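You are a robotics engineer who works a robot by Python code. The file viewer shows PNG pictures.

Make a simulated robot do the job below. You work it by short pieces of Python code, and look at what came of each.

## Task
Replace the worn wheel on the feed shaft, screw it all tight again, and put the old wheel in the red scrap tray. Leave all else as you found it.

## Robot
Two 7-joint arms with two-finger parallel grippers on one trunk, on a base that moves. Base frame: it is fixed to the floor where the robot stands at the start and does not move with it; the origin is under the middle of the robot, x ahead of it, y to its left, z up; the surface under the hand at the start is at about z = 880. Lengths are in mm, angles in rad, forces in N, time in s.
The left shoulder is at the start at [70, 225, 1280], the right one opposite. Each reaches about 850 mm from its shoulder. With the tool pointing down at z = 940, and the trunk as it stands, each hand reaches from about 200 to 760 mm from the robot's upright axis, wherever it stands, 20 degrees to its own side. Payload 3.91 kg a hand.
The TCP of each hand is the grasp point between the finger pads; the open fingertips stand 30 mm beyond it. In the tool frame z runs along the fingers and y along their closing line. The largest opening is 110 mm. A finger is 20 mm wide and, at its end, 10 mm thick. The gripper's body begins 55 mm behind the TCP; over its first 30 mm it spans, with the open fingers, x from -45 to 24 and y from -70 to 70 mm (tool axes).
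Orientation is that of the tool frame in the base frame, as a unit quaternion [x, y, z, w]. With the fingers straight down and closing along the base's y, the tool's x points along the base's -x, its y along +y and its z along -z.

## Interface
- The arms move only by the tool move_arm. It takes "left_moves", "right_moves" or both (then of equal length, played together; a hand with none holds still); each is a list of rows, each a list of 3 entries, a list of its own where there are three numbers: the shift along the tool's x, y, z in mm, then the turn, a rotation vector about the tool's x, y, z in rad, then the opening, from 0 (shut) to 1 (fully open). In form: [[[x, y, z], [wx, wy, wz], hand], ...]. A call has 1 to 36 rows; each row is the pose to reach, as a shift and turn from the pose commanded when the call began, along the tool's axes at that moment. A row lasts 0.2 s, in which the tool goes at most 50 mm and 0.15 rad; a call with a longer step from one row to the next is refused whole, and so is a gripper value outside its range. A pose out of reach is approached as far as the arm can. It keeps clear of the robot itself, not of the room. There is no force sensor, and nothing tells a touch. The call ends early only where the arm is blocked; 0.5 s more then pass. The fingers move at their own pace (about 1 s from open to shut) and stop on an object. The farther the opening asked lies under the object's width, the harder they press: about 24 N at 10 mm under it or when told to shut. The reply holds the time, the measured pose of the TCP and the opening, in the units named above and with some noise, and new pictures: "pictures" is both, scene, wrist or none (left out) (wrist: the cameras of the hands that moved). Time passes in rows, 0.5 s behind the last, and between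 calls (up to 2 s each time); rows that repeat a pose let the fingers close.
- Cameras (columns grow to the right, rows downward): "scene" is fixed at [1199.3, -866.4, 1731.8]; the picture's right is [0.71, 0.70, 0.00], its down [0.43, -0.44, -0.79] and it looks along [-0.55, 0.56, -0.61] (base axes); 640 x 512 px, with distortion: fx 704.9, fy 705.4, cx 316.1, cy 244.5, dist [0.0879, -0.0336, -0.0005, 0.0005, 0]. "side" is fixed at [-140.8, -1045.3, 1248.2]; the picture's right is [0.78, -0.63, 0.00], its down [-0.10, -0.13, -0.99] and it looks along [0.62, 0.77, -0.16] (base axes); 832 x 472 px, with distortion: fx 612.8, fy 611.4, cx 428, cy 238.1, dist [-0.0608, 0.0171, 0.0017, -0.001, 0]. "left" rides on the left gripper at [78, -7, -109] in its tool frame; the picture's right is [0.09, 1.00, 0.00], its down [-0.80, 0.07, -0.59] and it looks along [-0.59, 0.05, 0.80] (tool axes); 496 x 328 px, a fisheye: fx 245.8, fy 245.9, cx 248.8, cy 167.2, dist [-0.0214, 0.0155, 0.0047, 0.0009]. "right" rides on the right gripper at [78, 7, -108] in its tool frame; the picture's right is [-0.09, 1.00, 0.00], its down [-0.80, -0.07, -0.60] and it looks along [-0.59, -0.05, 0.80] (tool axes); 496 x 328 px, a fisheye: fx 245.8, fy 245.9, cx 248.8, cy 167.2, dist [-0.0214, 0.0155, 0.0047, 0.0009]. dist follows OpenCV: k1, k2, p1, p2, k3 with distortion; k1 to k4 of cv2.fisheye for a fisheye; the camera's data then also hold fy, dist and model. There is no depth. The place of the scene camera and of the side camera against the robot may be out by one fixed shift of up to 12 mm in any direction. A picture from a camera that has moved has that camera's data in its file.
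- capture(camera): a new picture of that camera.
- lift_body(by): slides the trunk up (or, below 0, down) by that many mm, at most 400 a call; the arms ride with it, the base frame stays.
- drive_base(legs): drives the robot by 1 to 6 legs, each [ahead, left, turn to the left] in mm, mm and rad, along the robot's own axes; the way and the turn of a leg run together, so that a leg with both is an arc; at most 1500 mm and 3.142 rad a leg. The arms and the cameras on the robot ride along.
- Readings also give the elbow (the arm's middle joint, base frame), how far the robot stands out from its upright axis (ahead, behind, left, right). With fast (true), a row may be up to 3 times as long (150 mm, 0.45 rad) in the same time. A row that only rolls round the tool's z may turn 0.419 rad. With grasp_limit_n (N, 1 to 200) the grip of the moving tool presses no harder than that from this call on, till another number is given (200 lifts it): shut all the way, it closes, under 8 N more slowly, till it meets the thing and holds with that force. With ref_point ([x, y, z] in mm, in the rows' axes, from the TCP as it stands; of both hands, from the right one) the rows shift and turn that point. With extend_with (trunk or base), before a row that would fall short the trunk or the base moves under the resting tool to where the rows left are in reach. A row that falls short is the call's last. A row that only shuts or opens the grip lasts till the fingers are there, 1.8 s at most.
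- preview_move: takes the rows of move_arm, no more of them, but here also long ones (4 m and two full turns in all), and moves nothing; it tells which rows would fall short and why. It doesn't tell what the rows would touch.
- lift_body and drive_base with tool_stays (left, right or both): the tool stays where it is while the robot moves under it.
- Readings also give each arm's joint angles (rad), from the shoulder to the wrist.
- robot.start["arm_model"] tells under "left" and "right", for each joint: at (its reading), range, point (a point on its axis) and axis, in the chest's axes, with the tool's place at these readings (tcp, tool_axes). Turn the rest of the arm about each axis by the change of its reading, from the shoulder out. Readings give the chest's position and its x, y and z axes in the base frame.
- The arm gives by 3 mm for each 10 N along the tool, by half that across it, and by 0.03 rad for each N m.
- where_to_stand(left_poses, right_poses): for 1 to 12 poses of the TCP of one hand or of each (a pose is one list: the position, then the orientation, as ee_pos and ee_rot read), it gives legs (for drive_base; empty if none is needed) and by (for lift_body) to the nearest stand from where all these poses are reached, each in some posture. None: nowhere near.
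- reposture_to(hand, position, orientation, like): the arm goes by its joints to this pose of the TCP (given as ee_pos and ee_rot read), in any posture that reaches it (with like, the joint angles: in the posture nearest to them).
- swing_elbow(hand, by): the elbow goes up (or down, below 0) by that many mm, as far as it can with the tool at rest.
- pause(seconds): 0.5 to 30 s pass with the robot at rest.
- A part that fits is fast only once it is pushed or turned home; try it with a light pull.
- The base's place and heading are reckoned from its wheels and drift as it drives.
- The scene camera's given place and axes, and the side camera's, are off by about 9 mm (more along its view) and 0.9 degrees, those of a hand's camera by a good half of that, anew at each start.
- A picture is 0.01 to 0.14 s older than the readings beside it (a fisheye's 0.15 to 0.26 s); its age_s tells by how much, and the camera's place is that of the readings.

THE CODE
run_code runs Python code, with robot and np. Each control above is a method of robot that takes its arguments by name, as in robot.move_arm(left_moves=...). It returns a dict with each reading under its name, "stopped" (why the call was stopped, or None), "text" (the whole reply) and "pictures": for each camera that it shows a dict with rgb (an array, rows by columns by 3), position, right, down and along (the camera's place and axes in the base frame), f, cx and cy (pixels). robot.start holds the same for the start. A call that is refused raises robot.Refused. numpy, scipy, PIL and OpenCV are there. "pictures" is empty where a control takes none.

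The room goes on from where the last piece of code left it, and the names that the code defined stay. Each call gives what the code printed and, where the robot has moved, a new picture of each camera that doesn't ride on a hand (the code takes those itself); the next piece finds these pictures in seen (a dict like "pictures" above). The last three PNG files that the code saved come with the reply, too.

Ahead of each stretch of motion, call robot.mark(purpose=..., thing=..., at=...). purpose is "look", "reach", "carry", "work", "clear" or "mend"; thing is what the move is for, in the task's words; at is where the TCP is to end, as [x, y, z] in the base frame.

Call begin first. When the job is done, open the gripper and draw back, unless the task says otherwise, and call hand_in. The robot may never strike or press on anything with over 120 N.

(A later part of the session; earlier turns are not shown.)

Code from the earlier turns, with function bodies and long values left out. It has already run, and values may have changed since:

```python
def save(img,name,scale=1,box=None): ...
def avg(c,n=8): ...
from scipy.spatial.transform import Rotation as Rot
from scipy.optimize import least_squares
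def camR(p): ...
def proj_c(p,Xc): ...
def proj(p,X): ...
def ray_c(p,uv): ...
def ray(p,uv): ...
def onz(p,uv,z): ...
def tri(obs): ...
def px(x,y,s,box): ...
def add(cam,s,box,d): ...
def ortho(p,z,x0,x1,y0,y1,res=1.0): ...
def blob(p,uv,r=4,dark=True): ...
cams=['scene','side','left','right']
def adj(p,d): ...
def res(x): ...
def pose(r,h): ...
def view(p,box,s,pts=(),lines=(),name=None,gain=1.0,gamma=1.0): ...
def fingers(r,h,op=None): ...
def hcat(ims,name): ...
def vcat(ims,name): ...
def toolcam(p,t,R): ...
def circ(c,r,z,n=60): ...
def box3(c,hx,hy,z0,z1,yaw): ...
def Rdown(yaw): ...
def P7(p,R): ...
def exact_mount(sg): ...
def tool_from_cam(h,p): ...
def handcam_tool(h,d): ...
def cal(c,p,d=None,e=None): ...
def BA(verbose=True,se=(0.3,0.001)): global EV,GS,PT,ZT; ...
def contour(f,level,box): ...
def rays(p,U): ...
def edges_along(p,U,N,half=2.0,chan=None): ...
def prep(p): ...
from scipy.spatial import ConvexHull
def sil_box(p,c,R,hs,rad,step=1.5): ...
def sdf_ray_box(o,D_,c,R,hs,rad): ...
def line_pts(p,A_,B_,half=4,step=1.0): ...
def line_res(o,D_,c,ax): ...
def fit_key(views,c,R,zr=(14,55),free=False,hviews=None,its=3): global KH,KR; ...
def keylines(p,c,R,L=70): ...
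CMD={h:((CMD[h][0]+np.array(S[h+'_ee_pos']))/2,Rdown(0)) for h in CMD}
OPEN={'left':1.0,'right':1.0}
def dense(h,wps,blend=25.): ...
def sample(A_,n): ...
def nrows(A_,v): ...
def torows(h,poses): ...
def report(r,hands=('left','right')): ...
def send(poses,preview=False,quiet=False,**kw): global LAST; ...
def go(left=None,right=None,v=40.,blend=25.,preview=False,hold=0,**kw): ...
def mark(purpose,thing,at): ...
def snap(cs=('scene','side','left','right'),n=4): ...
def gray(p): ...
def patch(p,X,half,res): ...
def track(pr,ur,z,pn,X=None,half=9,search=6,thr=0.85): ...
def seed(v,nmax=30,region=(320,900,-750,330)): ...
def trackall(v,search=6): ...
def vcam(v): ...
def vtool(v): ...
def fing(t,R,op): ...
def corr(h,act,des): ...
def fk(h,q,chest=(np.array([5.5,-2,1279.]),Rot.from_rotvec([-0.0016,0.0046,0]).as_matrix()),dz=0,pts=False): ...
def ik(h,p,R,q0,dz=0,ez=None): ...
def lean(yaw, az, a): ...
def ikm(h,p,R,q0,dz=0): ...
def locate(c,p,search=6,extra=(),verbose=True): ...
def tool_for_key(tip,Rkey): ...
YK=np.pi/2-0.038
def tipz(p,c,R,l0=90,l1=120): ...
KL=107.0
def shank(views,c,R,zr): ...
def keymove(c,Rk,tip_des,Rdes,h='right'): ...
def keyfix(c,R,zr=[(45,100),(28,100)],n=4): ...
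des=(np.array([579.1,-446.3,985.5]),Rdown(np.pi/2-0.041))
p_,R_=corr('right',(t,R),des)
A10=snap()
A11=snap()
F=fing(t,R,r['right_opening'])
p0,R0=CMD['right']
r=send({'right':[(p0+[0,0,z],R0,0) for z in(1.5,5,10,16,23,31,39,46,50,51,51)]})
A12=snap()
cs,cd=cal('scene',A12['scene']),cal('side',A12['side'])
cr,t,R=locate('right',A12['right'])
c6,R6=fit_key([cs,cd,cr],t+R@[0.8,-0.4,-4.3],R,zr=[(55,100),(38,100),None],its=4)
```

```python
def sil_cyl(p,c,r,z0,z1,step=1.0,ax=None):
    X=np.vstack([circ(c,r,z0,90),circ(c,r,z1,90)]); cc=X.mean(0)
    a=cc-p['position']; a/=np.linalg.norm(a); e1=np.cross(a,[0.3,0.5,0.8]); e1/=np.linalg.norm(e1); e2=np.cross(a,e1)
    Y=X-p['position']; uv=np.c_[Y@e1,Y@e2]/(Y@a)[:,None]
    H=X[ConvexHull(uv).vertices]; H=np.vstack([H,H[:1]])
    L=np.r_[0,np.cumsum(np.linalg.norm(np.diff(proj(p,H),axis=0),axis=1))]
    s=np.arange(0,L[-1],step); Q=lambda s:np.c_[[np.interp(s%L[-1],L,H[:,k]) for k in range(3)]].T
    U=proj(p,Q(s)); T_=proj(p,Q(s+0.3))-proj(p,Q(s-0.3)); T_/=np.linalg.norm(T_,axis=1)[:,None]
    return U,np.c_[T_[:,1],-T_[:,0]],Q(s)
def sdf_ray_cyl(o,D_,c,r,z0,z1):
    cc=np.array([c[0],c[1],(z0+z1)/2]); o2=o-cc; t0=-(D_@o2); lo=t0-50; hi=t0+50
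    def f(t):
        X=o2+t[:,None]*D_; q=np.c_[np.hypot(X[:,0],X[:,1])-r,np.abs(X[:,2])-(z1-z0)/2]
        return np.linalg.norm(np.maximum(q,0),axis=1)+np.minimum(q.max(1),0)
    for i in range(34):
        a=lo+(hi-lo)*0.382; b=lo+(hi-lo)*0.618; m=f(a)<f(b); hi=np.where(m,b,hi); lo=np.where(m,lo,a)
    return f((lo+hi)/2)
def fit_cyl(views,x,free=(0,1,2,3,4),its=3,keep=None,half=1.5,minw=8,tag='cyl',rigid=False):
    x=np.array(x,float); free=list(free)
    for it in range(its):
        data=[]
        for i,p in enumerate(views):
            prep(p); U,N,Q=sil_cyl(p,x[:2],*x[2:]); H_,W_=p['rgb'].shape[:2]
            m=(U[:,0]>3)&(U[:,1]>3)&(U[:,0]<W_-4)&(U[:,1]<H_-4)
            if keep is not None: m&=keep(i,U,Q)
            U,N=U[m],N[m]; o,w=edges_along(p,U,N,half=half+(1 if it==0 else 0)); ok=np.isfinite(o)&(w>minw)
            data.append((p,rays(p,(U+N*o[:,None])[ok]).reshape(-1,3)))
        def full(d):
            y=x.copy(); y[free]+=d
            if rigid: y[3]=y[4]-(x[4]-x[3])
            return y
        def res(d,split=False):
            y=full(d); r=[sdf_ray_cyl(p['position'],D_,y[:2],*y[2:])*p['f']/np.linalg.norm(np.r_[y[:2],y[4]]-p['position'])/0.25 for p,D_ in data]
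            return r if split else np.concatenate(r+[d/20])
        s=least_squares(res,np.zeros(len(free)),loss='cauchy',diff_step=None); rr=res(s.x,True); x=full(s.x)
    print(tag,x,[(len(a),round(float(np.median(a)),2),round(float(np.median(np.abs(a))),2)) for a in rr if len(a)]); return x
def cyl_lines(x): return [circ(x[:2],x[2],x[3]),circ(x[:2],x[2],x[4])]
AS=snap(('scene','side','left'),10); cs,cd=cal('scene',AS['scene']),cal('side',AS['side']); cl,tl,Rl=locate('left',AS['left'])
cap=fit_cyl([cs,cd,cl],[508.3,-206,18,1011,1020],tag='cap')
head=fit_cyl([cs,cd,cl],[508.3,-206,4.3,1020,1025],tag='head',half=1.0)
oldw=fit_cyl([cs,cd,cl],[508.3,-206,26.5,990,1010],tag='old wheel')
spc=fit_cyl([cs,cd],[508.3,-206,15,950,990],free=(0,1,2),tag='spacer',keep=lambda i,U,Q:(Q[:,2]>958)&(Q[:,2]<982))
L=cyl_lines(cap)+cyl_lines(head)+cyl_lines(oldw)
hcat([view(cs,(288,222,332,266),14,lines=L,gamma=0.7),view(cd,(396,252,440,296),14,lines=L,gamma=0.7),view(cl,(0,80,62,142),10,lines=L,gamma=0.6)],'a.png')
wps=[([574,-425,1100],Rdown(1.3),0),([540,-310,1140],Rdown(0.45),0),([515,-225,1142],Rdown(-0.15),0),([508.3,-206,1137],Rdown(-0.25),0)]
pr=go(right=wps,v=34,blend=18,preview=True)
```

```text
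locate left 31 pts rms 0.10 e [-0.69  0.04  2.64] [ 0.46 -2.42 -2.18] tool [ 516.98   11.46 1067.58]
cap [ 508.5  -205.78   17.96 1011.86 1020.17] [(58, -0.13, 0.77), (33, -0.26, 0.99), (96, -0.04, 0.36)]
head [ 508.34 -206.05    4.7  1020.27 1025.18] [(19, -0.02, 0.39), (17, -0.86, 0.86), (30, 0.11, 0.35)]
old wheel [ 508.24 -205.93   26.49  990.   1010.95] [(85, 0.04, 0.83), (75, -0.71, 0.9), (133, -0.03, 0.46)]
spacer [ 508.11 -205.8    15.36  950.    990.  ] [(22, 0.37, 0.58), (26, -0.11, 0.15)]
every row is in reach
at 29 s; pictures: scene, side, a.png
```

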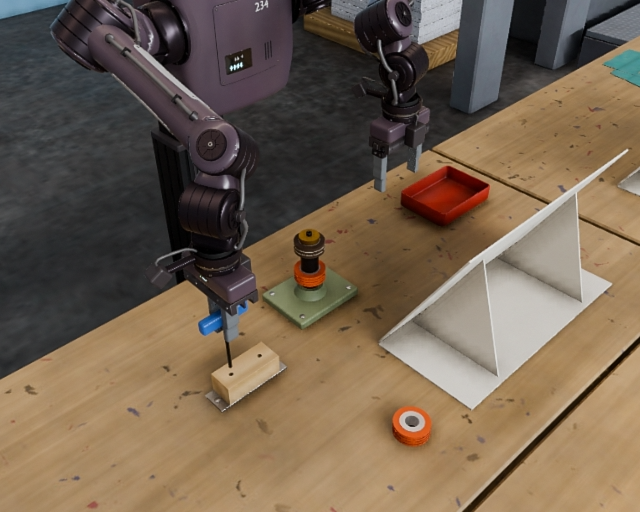

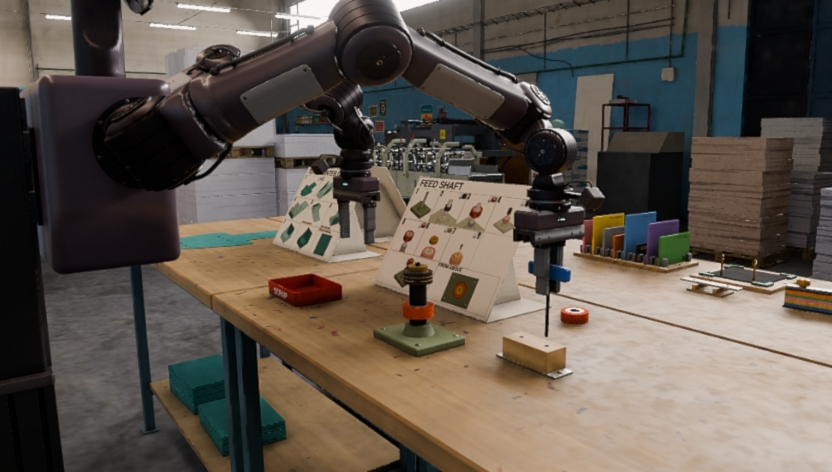

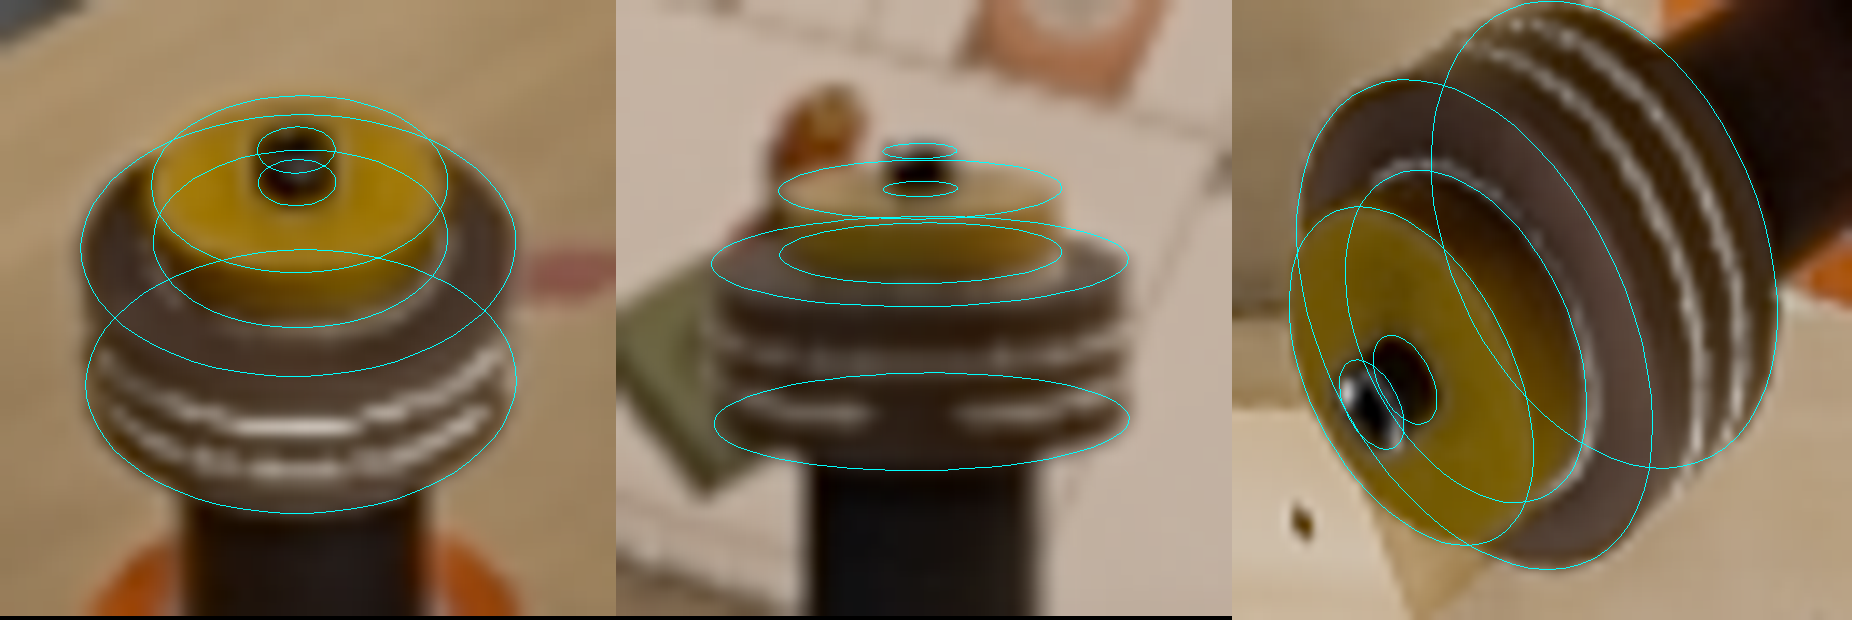

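```python
AX=np.array([508.3,-205.95]); ZH=1025.2
mark('carry','hex key to the screw',[508.3,-206,1125])
wps=[([574,-425,1100],Rdown(1.3),0),([540,-310,1142],Rdown(0.45),0),([511,-213,1146],Rdown(-0.2),0),([508.3,-206,1136.5],Rdown(-0.25),0)]
r=go(right=wps,v=34,blend=14,hold=1)
CK=np.array([0.97,-0.5,-4.5]); RK=Rot.from_rotvec([-0.0045,-0.0155,0.010]).as_matrix()
def look(zr=[(50,100),(38,100),(92,102)],img=True,name='a.png',n=6,usehand=True,guess=None):
    global cs,cd,cl,cr,tR,RR_
    A=snap(cams,n); cs,cd=cal('scene',A['scene']),cal('side',A['side'])
    cr,t,R=locate('right',A['right']); tR,RR_=t,R
    cl=dict(CL); cl['rgb']=A['left']['rgb']; cl.pop('_sp',None); cl.pop('_g',None)
    c,Rk=(t+R@CK,R@RK) if guess is None else guess
    c,Rk=fit_key([cs,cd]+([cr] if usehand else []),c,Rk,zr=[zr[0],zr[1],None],its=3)
    tip=c+Rk[:,2]*KL
    print('  tip',tip,'off axis',tip[:2]-AX,'key in tool',R.T@(c-t),Rot.from_matrix(R.T@Rk).as_rotvec()*1000)
    if img:
        L=[np.linspace(c+Rk[:,2]*60,tip,6)]
        hcat([view(cs,(289,195,329,250),13,lines=L,gamma=0.7),view(cd,(398,225,438,280),13,lines=L,gamma=0.7),view(cl,(0,100,40,155),13,gamma=0.55)],name)
    return c,Rk
CL=cl
c6,R6=look()
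shank([cs,cd],c6,R6,[(60,102),(38,102)])
```

```text
t 32.8 stopped None
  right pos [ 509.4 -207.8 1136.4] -cmd [ 1.1 -1.8 -0.1] rot-cmd mrad [ 5.7  -2.73  5.51] open 15.5 q [-0.8   2.55  0.96  1.66 -1.4   0.6   2.74]
locate right 26 pts rms 0.11 e [-0.2   0.16  0.1 ] [-2.34  0.39  1.25] tool [ 508.33 -207.32 1137.15]
key c [ 507.46 -207.98 1140.59] axis [0.0182, -0.0009, -0.9998] xdir [-0.9639, 0.2658, -0.0178] [39.45  7.75 10.8 ] 4.935632908082981 [(47, 0.97, 1.27), (25, -0.19, 1.56), (56, -1.05, 1.21), (34, 0.23, 0.48), (123, 0.1, 0.9)]
shank width mm [4.0, 4.23]
  tip [ 509.4  -208.08 1033.61] off axis [ 1.1  -2.13] key in tool [ 0.67 -0.85 -3.45] [ -0.15 -15.25  23.65]
shank tip [ 509.39 -207.65 1033.61] axis [0.0233, 0.0183, -0.9996] [20, 35]
at 33 s; pictures: scene, side, a.png
```

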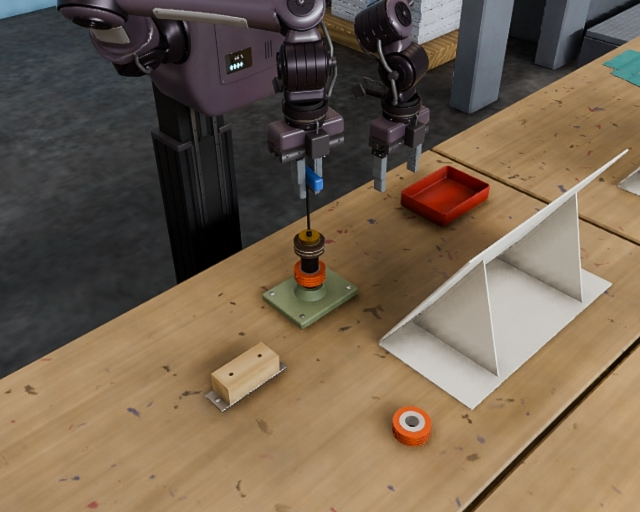

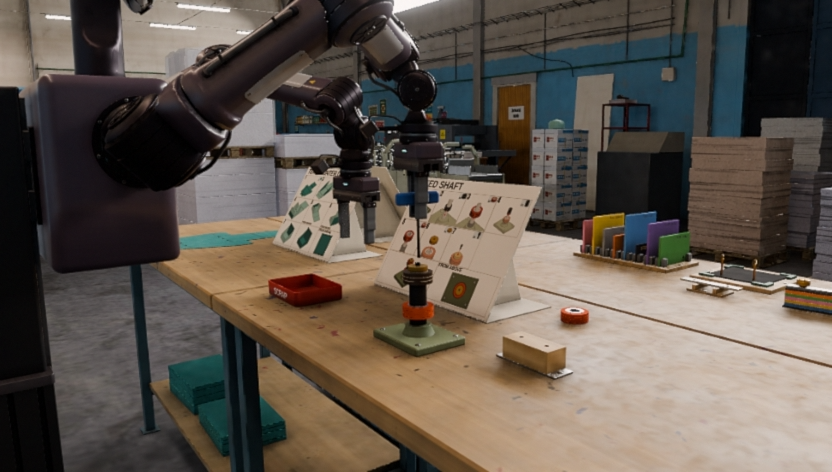

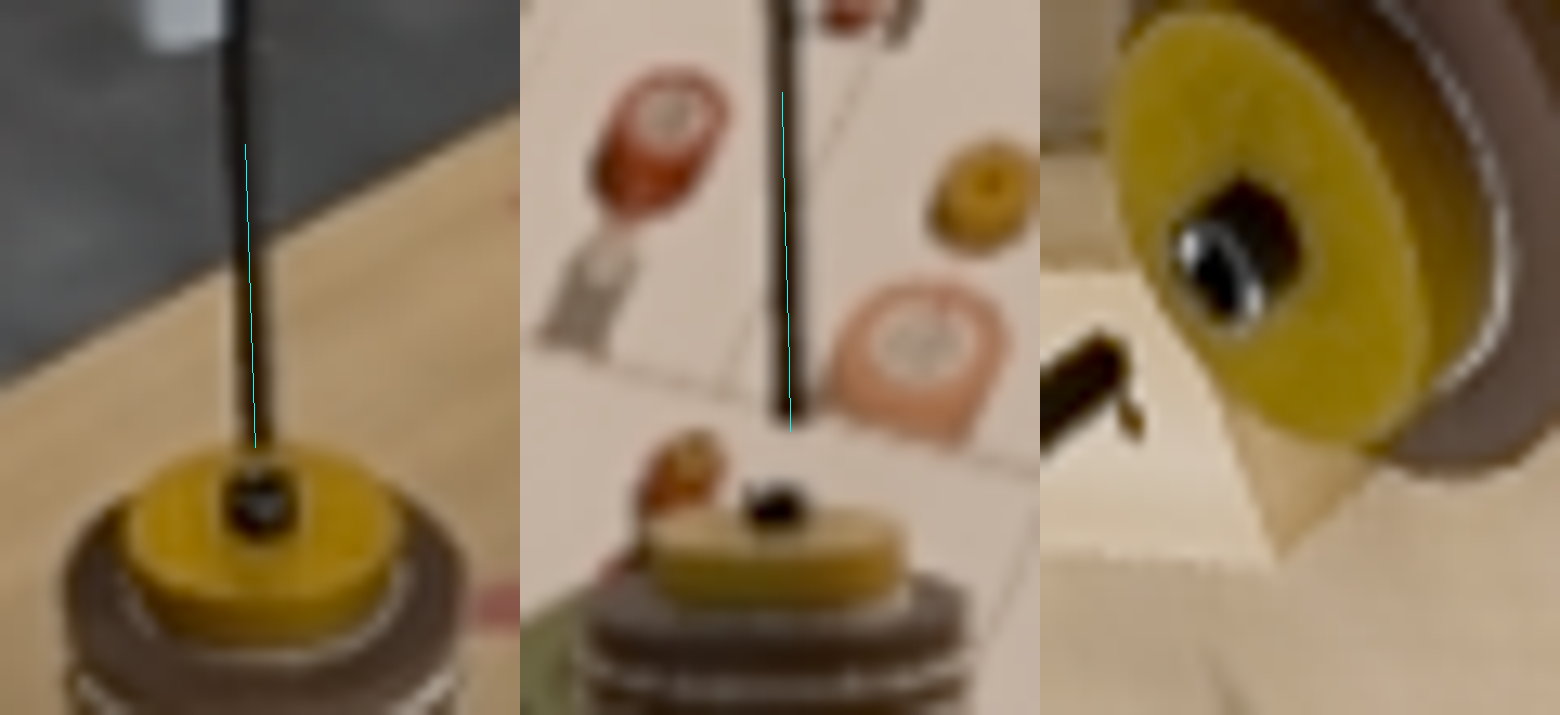

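```python
def tipxy(c,Rk,zlo,zhi=1056):
    ax=Rk[:,2]; at=lambda z:c+ax*(z-c[2])/ax[2]; out=[]
    data=[]
    for p,(a,b) in zip([cs,cd,cl],[(zlo+6,zhi),(zlo+1,zhi+10),(zlo+3,zlo+12)]):
        lp=line_pts(p,at(b),at(a),half=4 if p is not cl else 5); lp=lp[lp[:,0]>4] if len(lp) else lp
        if len(lp): data.append((p,rays(p,lp[:,:2])))
    res=lambda x:np.concatenate([line_res(p['position'],D_,c+[x[0],x[1],0],ax)/0.2 for p,D_ in data[:2]])
    x=least_squares(res,np.zeros(2),loss='soft_l1').x; cc=c+[x[0],x[1],0]; tip=cc+ax*KL
    print('  tipxy off axis',tip[:2]-AX,'z %.1f'%tip[2],[(len(D_),round(float(np.median(line_res(p['position'],D_,cc,ax))),2)) for p,D_ in data]); return tip
tip=tipxy(c6,R6,1034)
p0,R0=CMD['right']; d=np.r_[AX-tip[:2],0]
r=send({'right':[(p0+d+[0,0,-z],R0,0) for z in(1,3.5,6,6.3,6.3)]})
c6,R6=look(zr=[(70,96),(38,100)]); tip=tipxy(c6,R6,1029)
```

```text
tipxy off axis [ 1.02 -2.03] z 1033.6 [(7, -0.0), (17, 0.03), (1, -0.26)]
t 33.9 stopped None
  right pos [ 506.7 -204.2 1131.4] -cmd [-0.58 -0.23  1.2 ] rot-cmd mrad [ 5.45 -4.71  5.51] open 15.5 q [-0.81  2.55  0.97  1.67 -1.38  0.59  2.76]
locate right 26 pts rms 0.12 e [-0.66 -1.14 -0.02] [-1.7  -0.53  0.58] tool [ 506.8  -204.67 1131.58]
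key c [ 505.76 -205.31 1135.45] axis [0.0225, 0.006, -0.9997] xdir [-0.9635, 0.2668, -0.02] [39.45  7.75 10.8 ] 4.935632908082981 [(44, 0.96, 1.35), (12, -0.14, 0.29), (52, -1.2, 1.41), (34, 0.04, 0.46), (118, -0.04, 0.93)]
shank width mm [3.84, 4.47]
  tip [ 508.16 -204.66 1028.48] off axis [-0.14  1.29] key in tool [ 0.84 -0.85 -3.88] [ -6.29 -16.11  24.89]
  tipxy off axis [-0.2   1.28] z 1028.5 [(10, -0.0), (19, -0.04), (6, -0.1)]
at 34 s; pictures: scene, side, a.png
```

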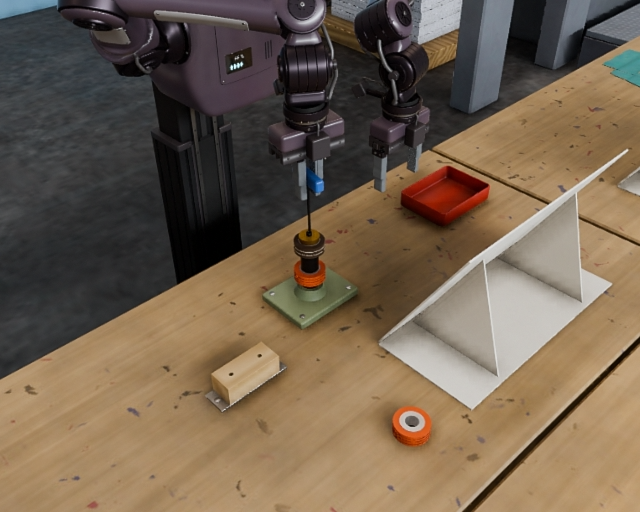

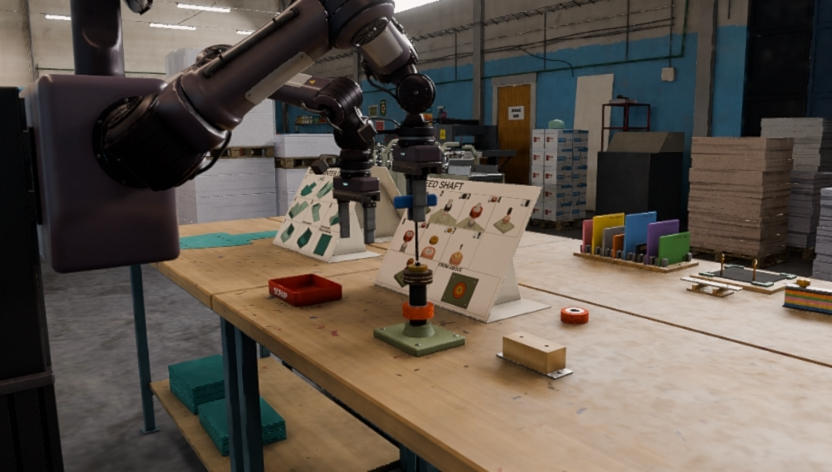

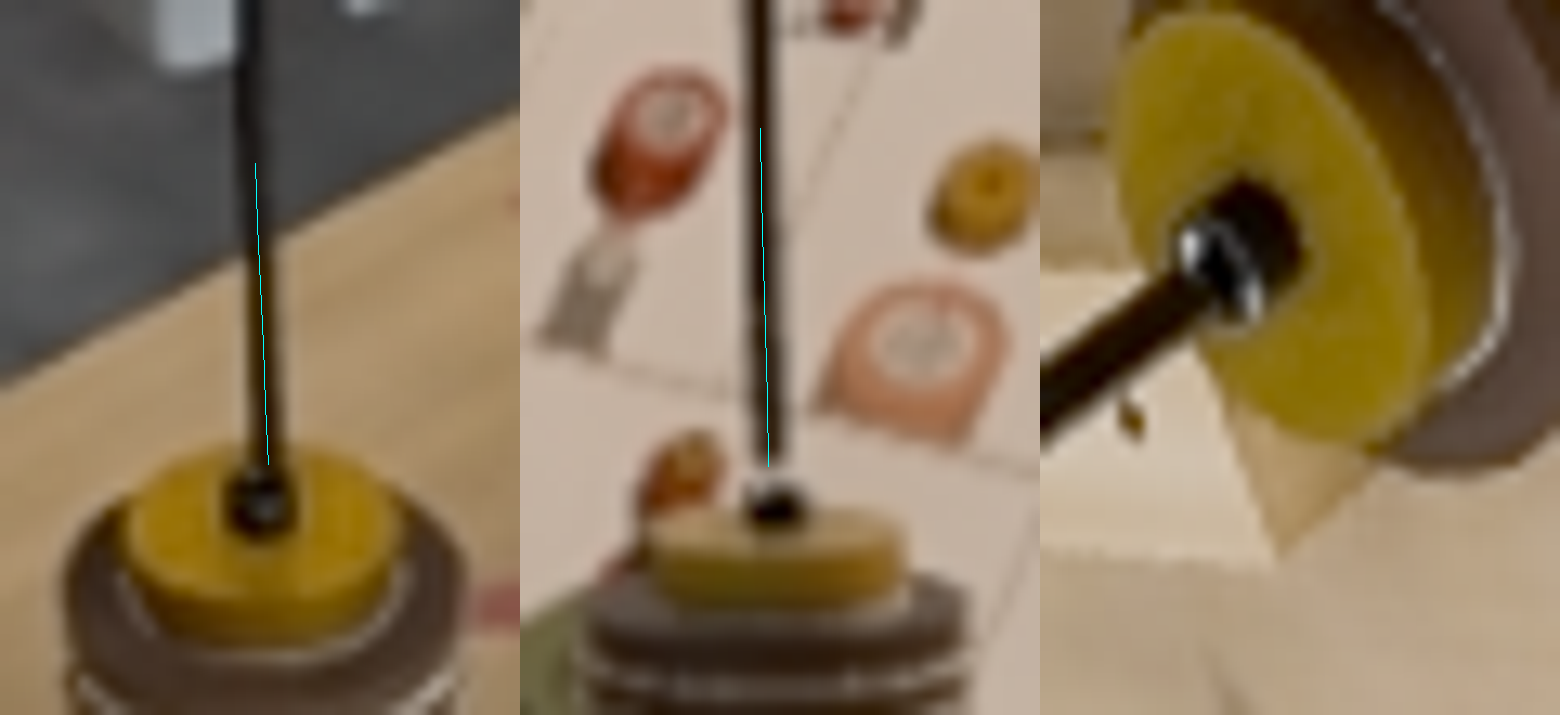

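```python
p0,R0=CMD['right']; d=np.array([0.2,-0.9,0])
r=send({'right':[(p0+d+[0,0,-z],R0,0) for z in(0.5,1.5,3,4.5,5.3,5.3)]})
c6,R6=look(zr=[(68,92),(38,96)]); tip=tipxy(c6,R6,1028)
```

```text
t 35.2 stopped None
  right pos [ 506.6 -206.  1127. ] -cmd [-0.88 -1.13  2.1 ] rot-cmd mrad [ 1.24 -6.21  5.26] open 15.5 q [-0.81  2.55  0.96  1.67 -1.38  0.58  2.76]
locate right 26 pts rms 0.13 e [-2.2   0.28 -0.82] [-3.23 -1.41  2.45] tool [ 506.84 -205.58 1127.77]
key c [ 505.75 -206.17 1131.76] axis [0.0228, -0.0002, -0.9997] xdir [-0.9634, 0.267, -0.0221] [39.45  7.75 10.8 ] 4.935632908082981 [(45, 0.9, 1.3), (11, -0.03, 0.25), (54, -1.17, 1.41), (32, -0.14, 0.47), (123, -0.13, 0.87)]
shank width mm [4.3, 4.56]
  tip [ 508.2  -206.2  1024.79] off axis [-0.1  -0.25] key in tool [ 0.89 -0.83 -3.99] [ -3.72 -15.94  24.66]
  tipxy off axis [-0.09 -0.23] z 1024.8 [(10, 0.01), (20, -0.0), (7, -0.55)]
at 35 s; pictures: scene, side, a.png
```

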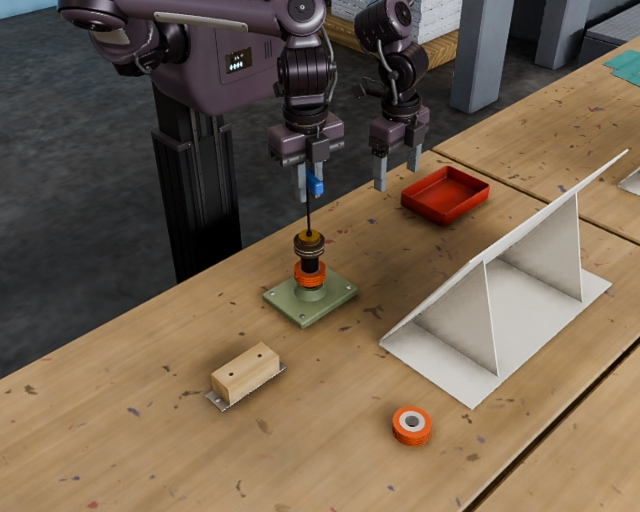

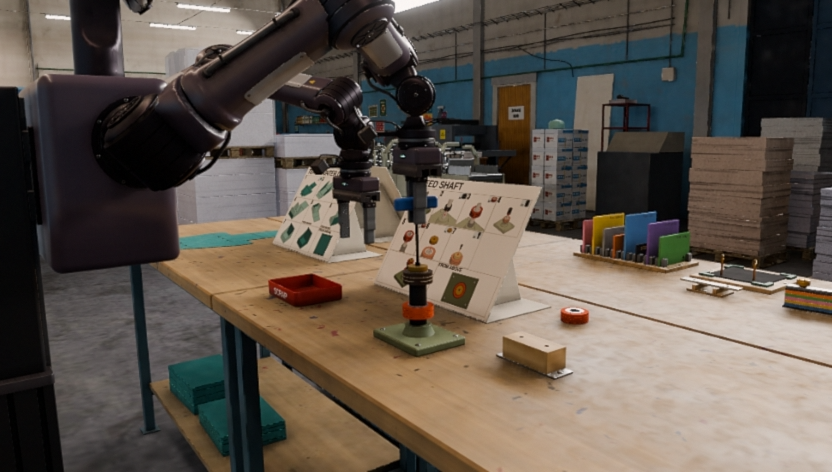

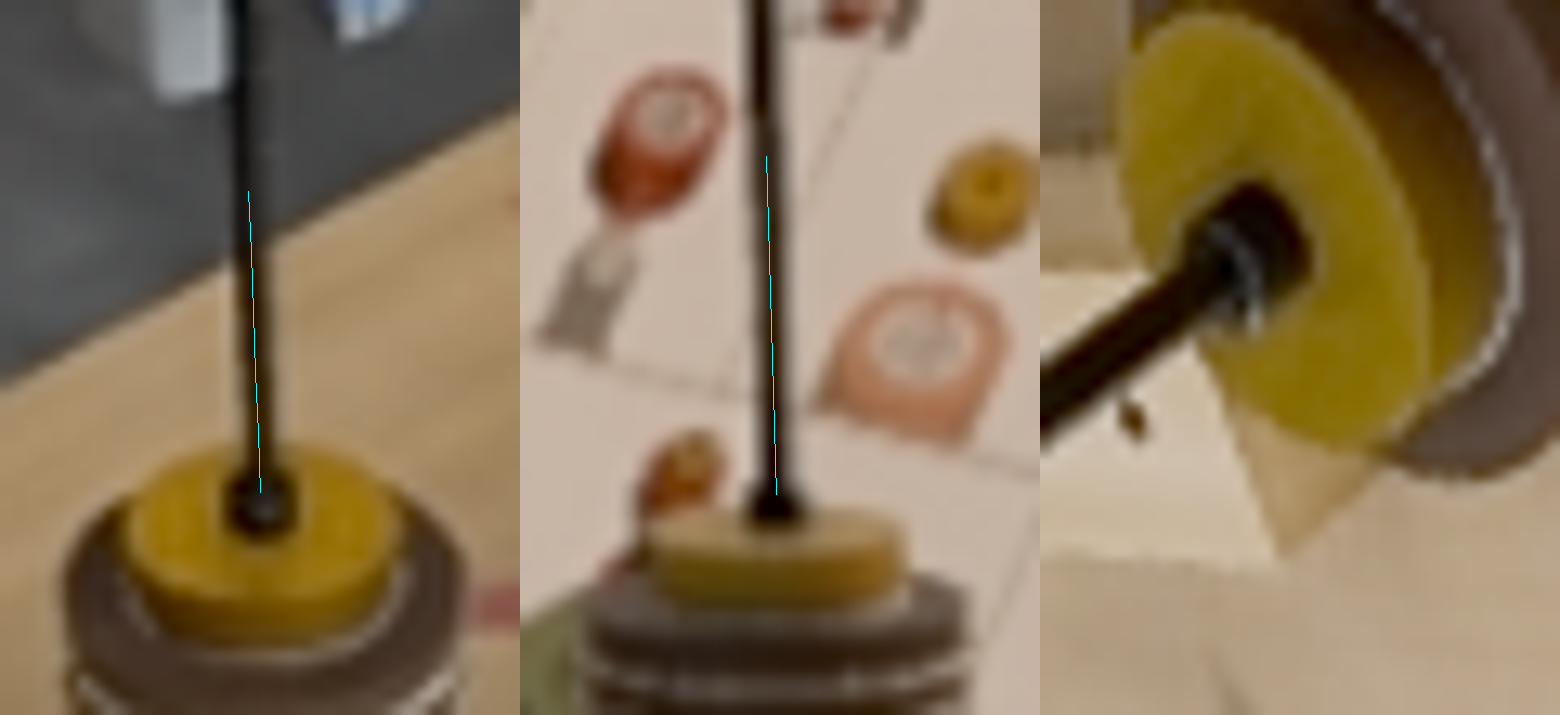

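```python
def roll(dyaw,dz=0,step=0.1,pre=(),post=(),hold=1,dxy=(0,0),**kw):
    """turn about the tool's own z; dyaw>0 = anticlockwise from above"""
    p0,R0=CMD['right']; n=max(int(np.ceil(abs(dyaw)/step)),1); o=OPEN['right']; ps=[]; z=0
    dd=np.r_[dxy,0]
    for z in pre: ps.append((p0+dd+[0,0,z],R0,o))
    for s in np.arange(1,n+1)/n: ps.append((p0+dd+[0,0,z+dz*s],R0@Rot.from_rotvec([0,0,-dyaw*s]).as_matrix(),o))
    pe,Re,_=ps[-1]
    for z in post: ps.append((pe+[0,0,z],Re,o))
    ps+=[ps[-1]]*hold
    return send({'right':ps},**kw)
def yawof(R): return np.arctan2(-R[1,0],-R[0,0])
mark('work','screw (loosen)',CMD['right'][0])
r=roll(1.15,pre=(-1.5,),step=0.1)
c6,R6=look(zr=[(68,92),(38,96)]); tip=tipxy(c6,R6,1028); print('yaw',yawof(R6),yawof(RR_),yawof(CMD['right'][1]))
```

```text
t 38.2 stopped None
  right pos [ 507.8 -205.2 1125.8] -cmd [ 0.32 -0.33  2.4 ] rot-cmd mrad [-3.6  -1.74 -0.42] open 15.5 q [-0.79  2.56  0.93  1.67 -1.35  0.6   1.62]
locate right 24 pts rms 0.12 e [-1.91 -0.53  1.5 ] [  2.59   0.15 -41.77] tool [ 506.98 -206.13 1125.72]
key c [ 506.88 -207.08 1129.46] axis [0.0107, 0.0088, -0.9999] xdir [-0.6609, -0.7503, -0.0137] [39.45  7.75 10.8 ] 4.935632908082981 [(60, 0.54, 1.19), (11, -0.32, 0.32), (31, -0.96, 1.59), (32, 0.08, 0.35), (130, 0.26, 1.06)]
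shank width mm [4.39, 4.27]
  tip [ 508.02 -206.14 1022.47] off axis [-0.28 -0.19] key in tool [ 0.79 -0.56 -3.74] [  0.88 -14.31   9.17]
  tipxy off axis [-0.31 -0.23] z 1022.5 [(10, -0.01), (20, 0.01), (6, -0.53)]
yaw 0.8486942879800683 0.8578393549820164 0.9000000000000004
at 38 s; pictures: scene, side, a.png
```

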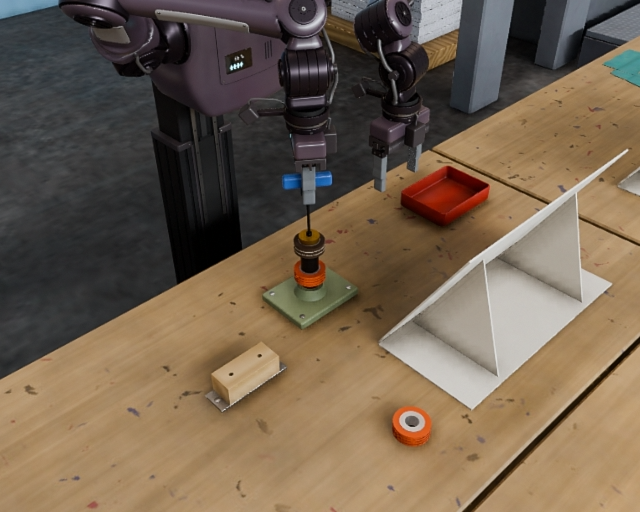

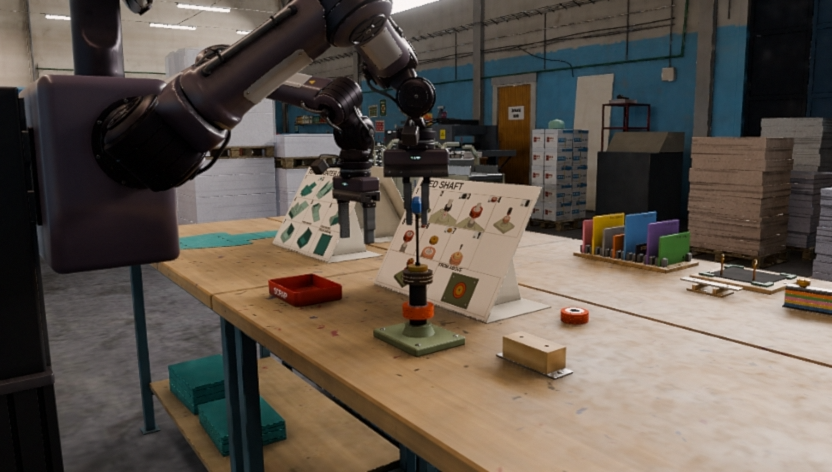

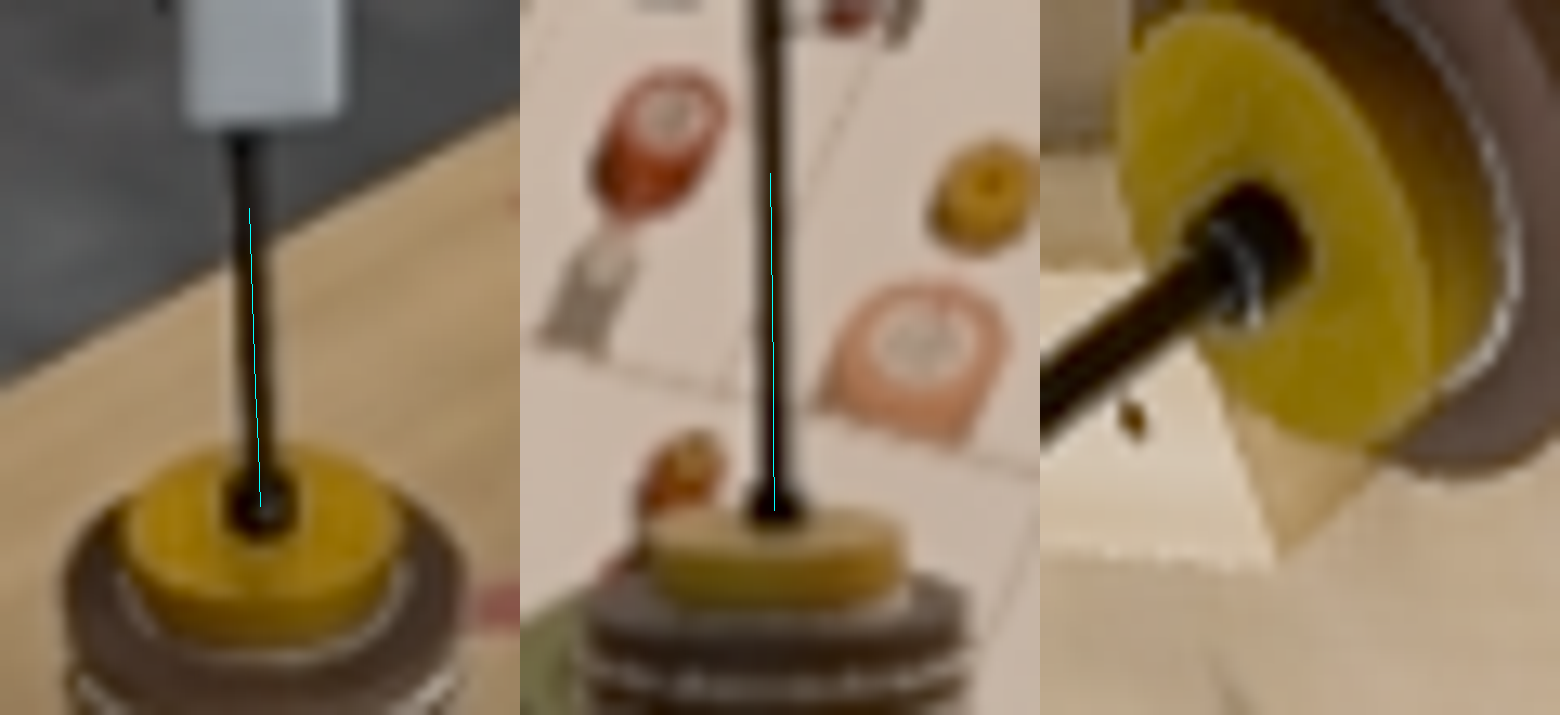

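```python
r=roll(4.35,step=0.29,hold=2); print([l for l in r['text'].split('\n') if 'allow' in l])
c6,R6=look(zr=[(68,92),(38,96)]); tip=tipxy(c6,R6,1028); print('yaw',yawof(R6),yawof(RR_),yawof(CMD['right'][1]))
```

```text
t 41.6 stopped None
  right pos [ 507.1 -205.8 1124.9] -cmd [-0.38 -0.93  1.5 ] rot-cmd mrad [-4.94 -8.69 -2.38] open 15.5 q [-0.8   2.55  0.94  1.68 -1.36  0.59 -2.72]
["right joints allow a turn about the tool's z of: [5.76, -0.175]"]
locate right 10 pts rms 0.21 e [-0.89 -0.38  0.2 ] [-0.57 -0.13 -1.93] tool [ 506.98 -206.33 1125.54]
key c [ 506.04 -205.73 1129.78] axis [0.0208, -0.0044, -0.9998] xdir [-0.4891, 0.8721, -0.014] [39.45  7.75 10.8 ] 4.935632908082981 [(47, 0.49, 1.89), (11, -0.22, 0.31), (51, -1.18, 1.23), (32, 0.0, 0.45), (128, 0.91, 1.61)]
shank width mm [4.65, 4.45]
  tip [ 508.26 -206.2  1022.81] off axis [-0.04 -0.25] key in tool [ 0.96 -0.48 -4.25] [-10.31  -6.32  21.79]
  tipxy off axis [-0.08 -0.31] z 1022.8 [(10, -0.01), (20, -0.01), (7, -0.52)]
yaw -1.059640717554399 -1.0377832748737184 -1.0331853071795865
at 42 s; pictures: scene, side, a.png
```

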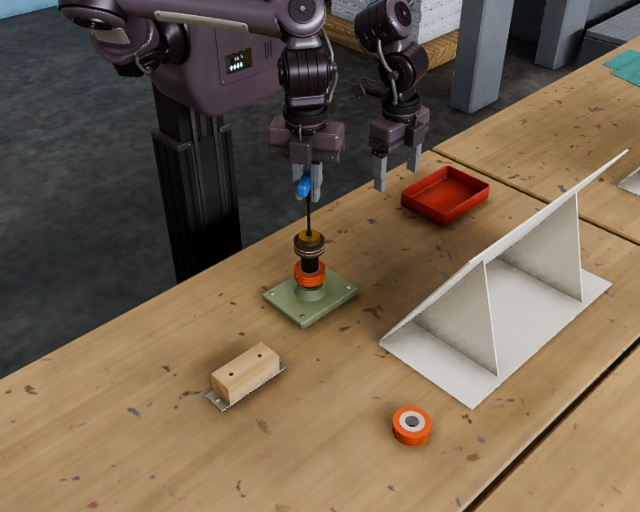

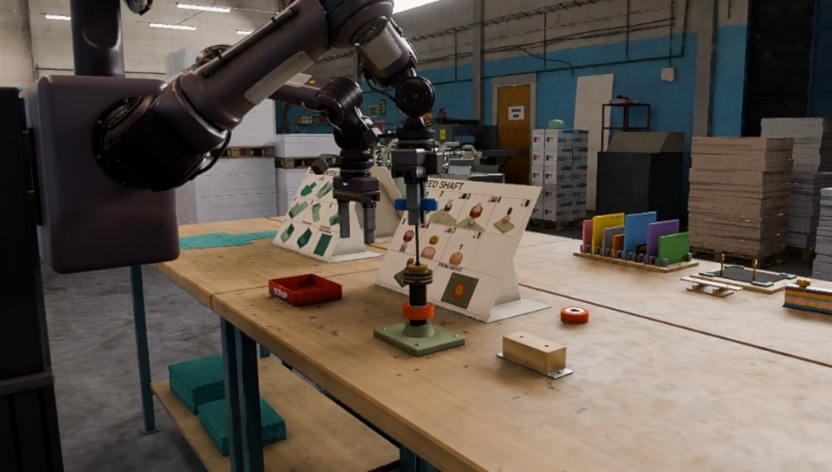

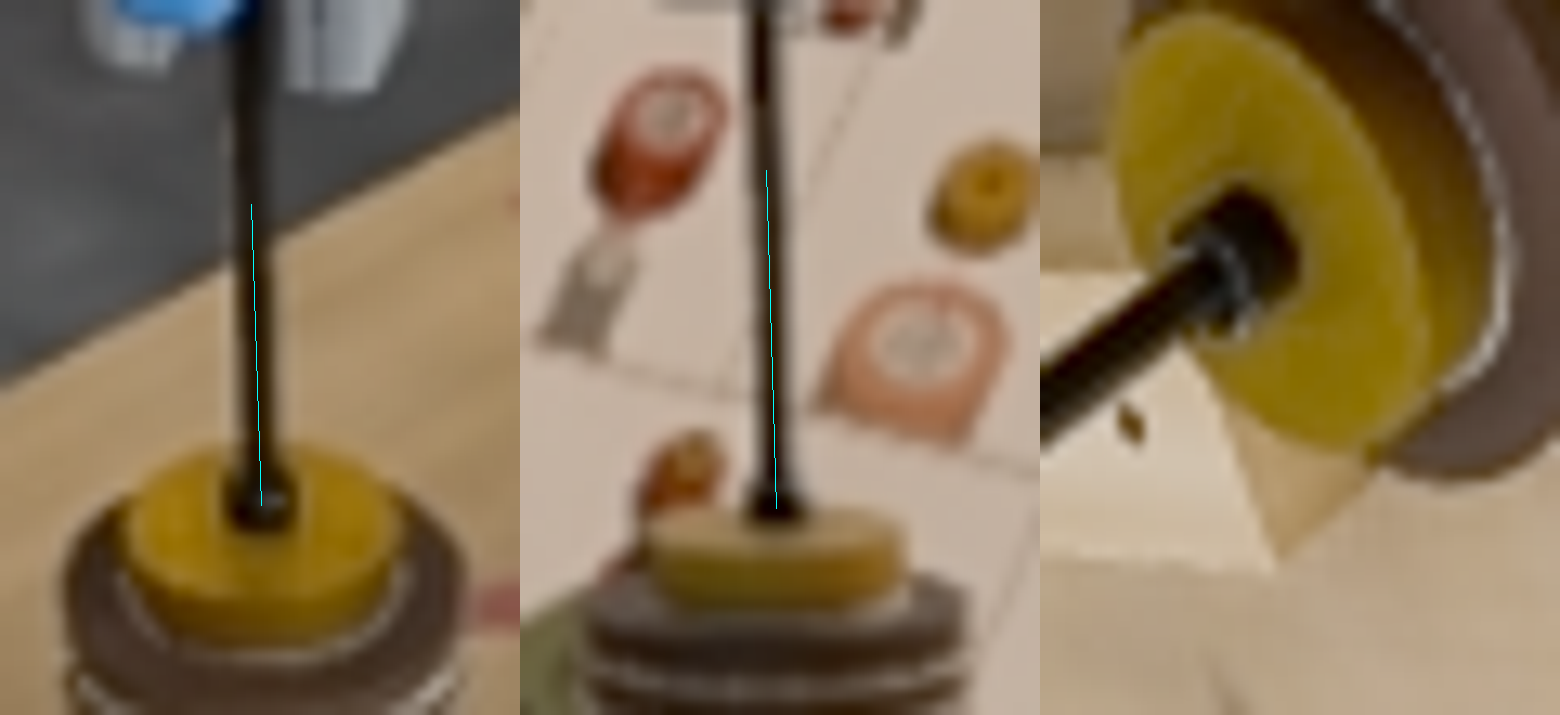

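```python
def headz(z0,show=None,verbose=True,n=6):
    global cl,CL
    cl,_,_=locate('left',avg('left',n),search=4,verbose=False); CL=cl
    def clear(p,U,c,w):  # away from the key's shank
        a,b=proj(p,[[AX[0],AX[1],z0-1],[AX[0],AX[1],z0+20]]); t=(b-a)/np.linalg.norm(b-a); d=U-a
        return ~((d@t>0)&(np.abs(d@[t[1],-t[0]])<w))
    import io,contextlib
    with contextlib.redirect_stdout(io.StringIO()):
        cp=fit_cyl([cl],[AX[0],AX[1],18,1011.5,1020.2],free=(0,1),keep=lambda i,U,Q:clear(cl,U,AX,6)&(Q[:,2]>1019))
        hd=fit_cyl([cl],[cp[0]-0.15,cp[1]-0.25,4.7,z0-5,z0],free=(0,4),rigid=True,half=1.0,keep=lambda i,U,Q:clear(cl,U,AX,3.2)&((Q[:,2]>z0-2.5)|(z0<1026.5)))
    if verbose: print('  cap xy',cp[:2],'head',hd)
    if show: view(cl,(0,92,45,137),16,lines=cyl_lines(hd)+[circ(cp[:2],18,1020.2)],gamma=0.55,name=show)
    return hd[4]
print(headz(1025.8,'a.png'))
```

```text
cap xy [ 508.42 -206.12] head [ 508.37 -206.37    4.7  1020.66 1025.66]
1025.6554051814715
at 42 s; pictures: a.png
```

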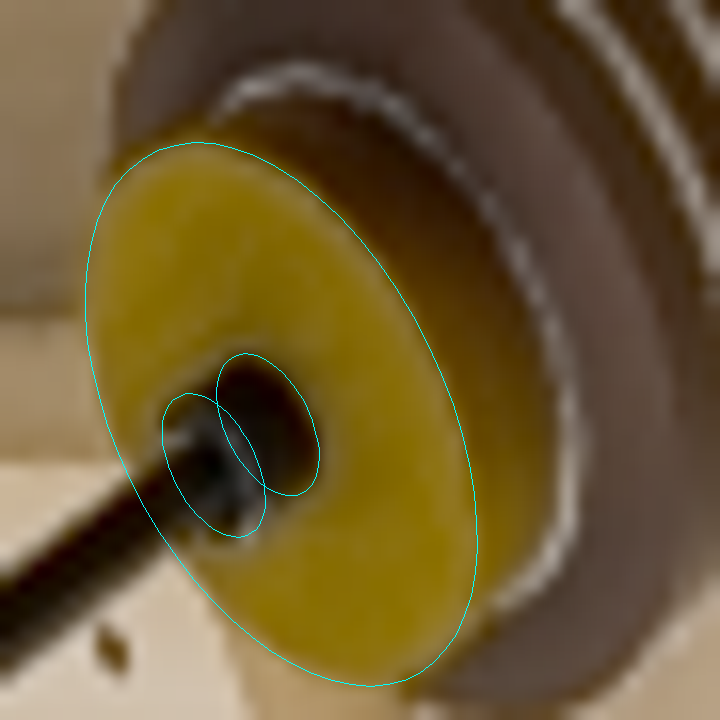

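```python
def ramp(total,mx=0.41):
    n=int(np.ceil((abs(total)-0.4)/mx))+2; w=np.ones(n); w[0]=w[-1]=0.5; return np.cumsum(w)/w.sum()*total
def rowsR(seq,**kw):
    """seq of (dx,dy,dz,dyaw) from the commanded pose"""
    p0,R0=CMD['right']; o=OPEN['right']
    return send({'right':[(p0+[a,b,c],R0@Rot.from_rotvec([0,0,-y]).as_matrix(),o) for a,b,c,y in seq]},**kw)
BK=5*np.pi/3
seq=[(0,0,1.5,-0.05),(0,0,4.5,-0.06),(0,0,6.5,-0.06),(0,0,6.5,-0.06)]+[(0,0,6.5,-0.06+y) for y in ramp(-BK)]+[(0,0,6.5,-0.06-BK)]*2
r=rowsR(seq)
c6,R6=look(zr=[(70,96),(38,100)]); tip=tipxy(c6,R6,1029); print('yaw',yawof(R6),yawof(RR_),yawof(CMD['right'][1])); zh=headz(1025.8)
```

```text
t 45.8 stopped None
  right pos [ 507.4 -204.7 1129.1] -cmd [-0.08  0.17 -0.8 ] rot-cmd mrad [ 4.   -0.09  1.99] open 15.5 q [-0.81  2.55  0.97  1.66 -1.39  0.59  2.55]
locate right 29 pts rms 0.13 e [-0.75  0.12 -1.82] [-1.91 -1.75  1.79] tool [ 506.77 -205.15 1129.89]
key c [ 506.18 -205.24 1133.54] axis [0.0066, 0.0023, -1.0] xdir [-0.9991, 0.0429, -0.0065] [39.45  7.75 10.8 ] 4.935632908082981 [(48, 0.28, 0.78), (12, -0.16, 0.3), (49, -0.49, 0.9), (34, 0.34, 0.67), (135, 0.41, 0.86)]
shank width mm [4.6, 4.28]
  tip [ 506.88 -205.   1026.55] off axis [-1.42  0.95] key in tool [ 0.59 -0.11 -3.66] [-0.94 -5.56 -0.83]
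  tipxy off axis [-1.48  1.01] z 1026.5 [(10, -0.03), (19, -0.0), (6, -0.13)]
yaw -0.04289793047402044 -0.04371360169676792 -0.045987755982988536
  cap xy [ 508.41 -205.99] head [ 508.37 -206.24    4.7  1020.83 1025.83]
at 46 s; pictures: scene, side, a.png
```

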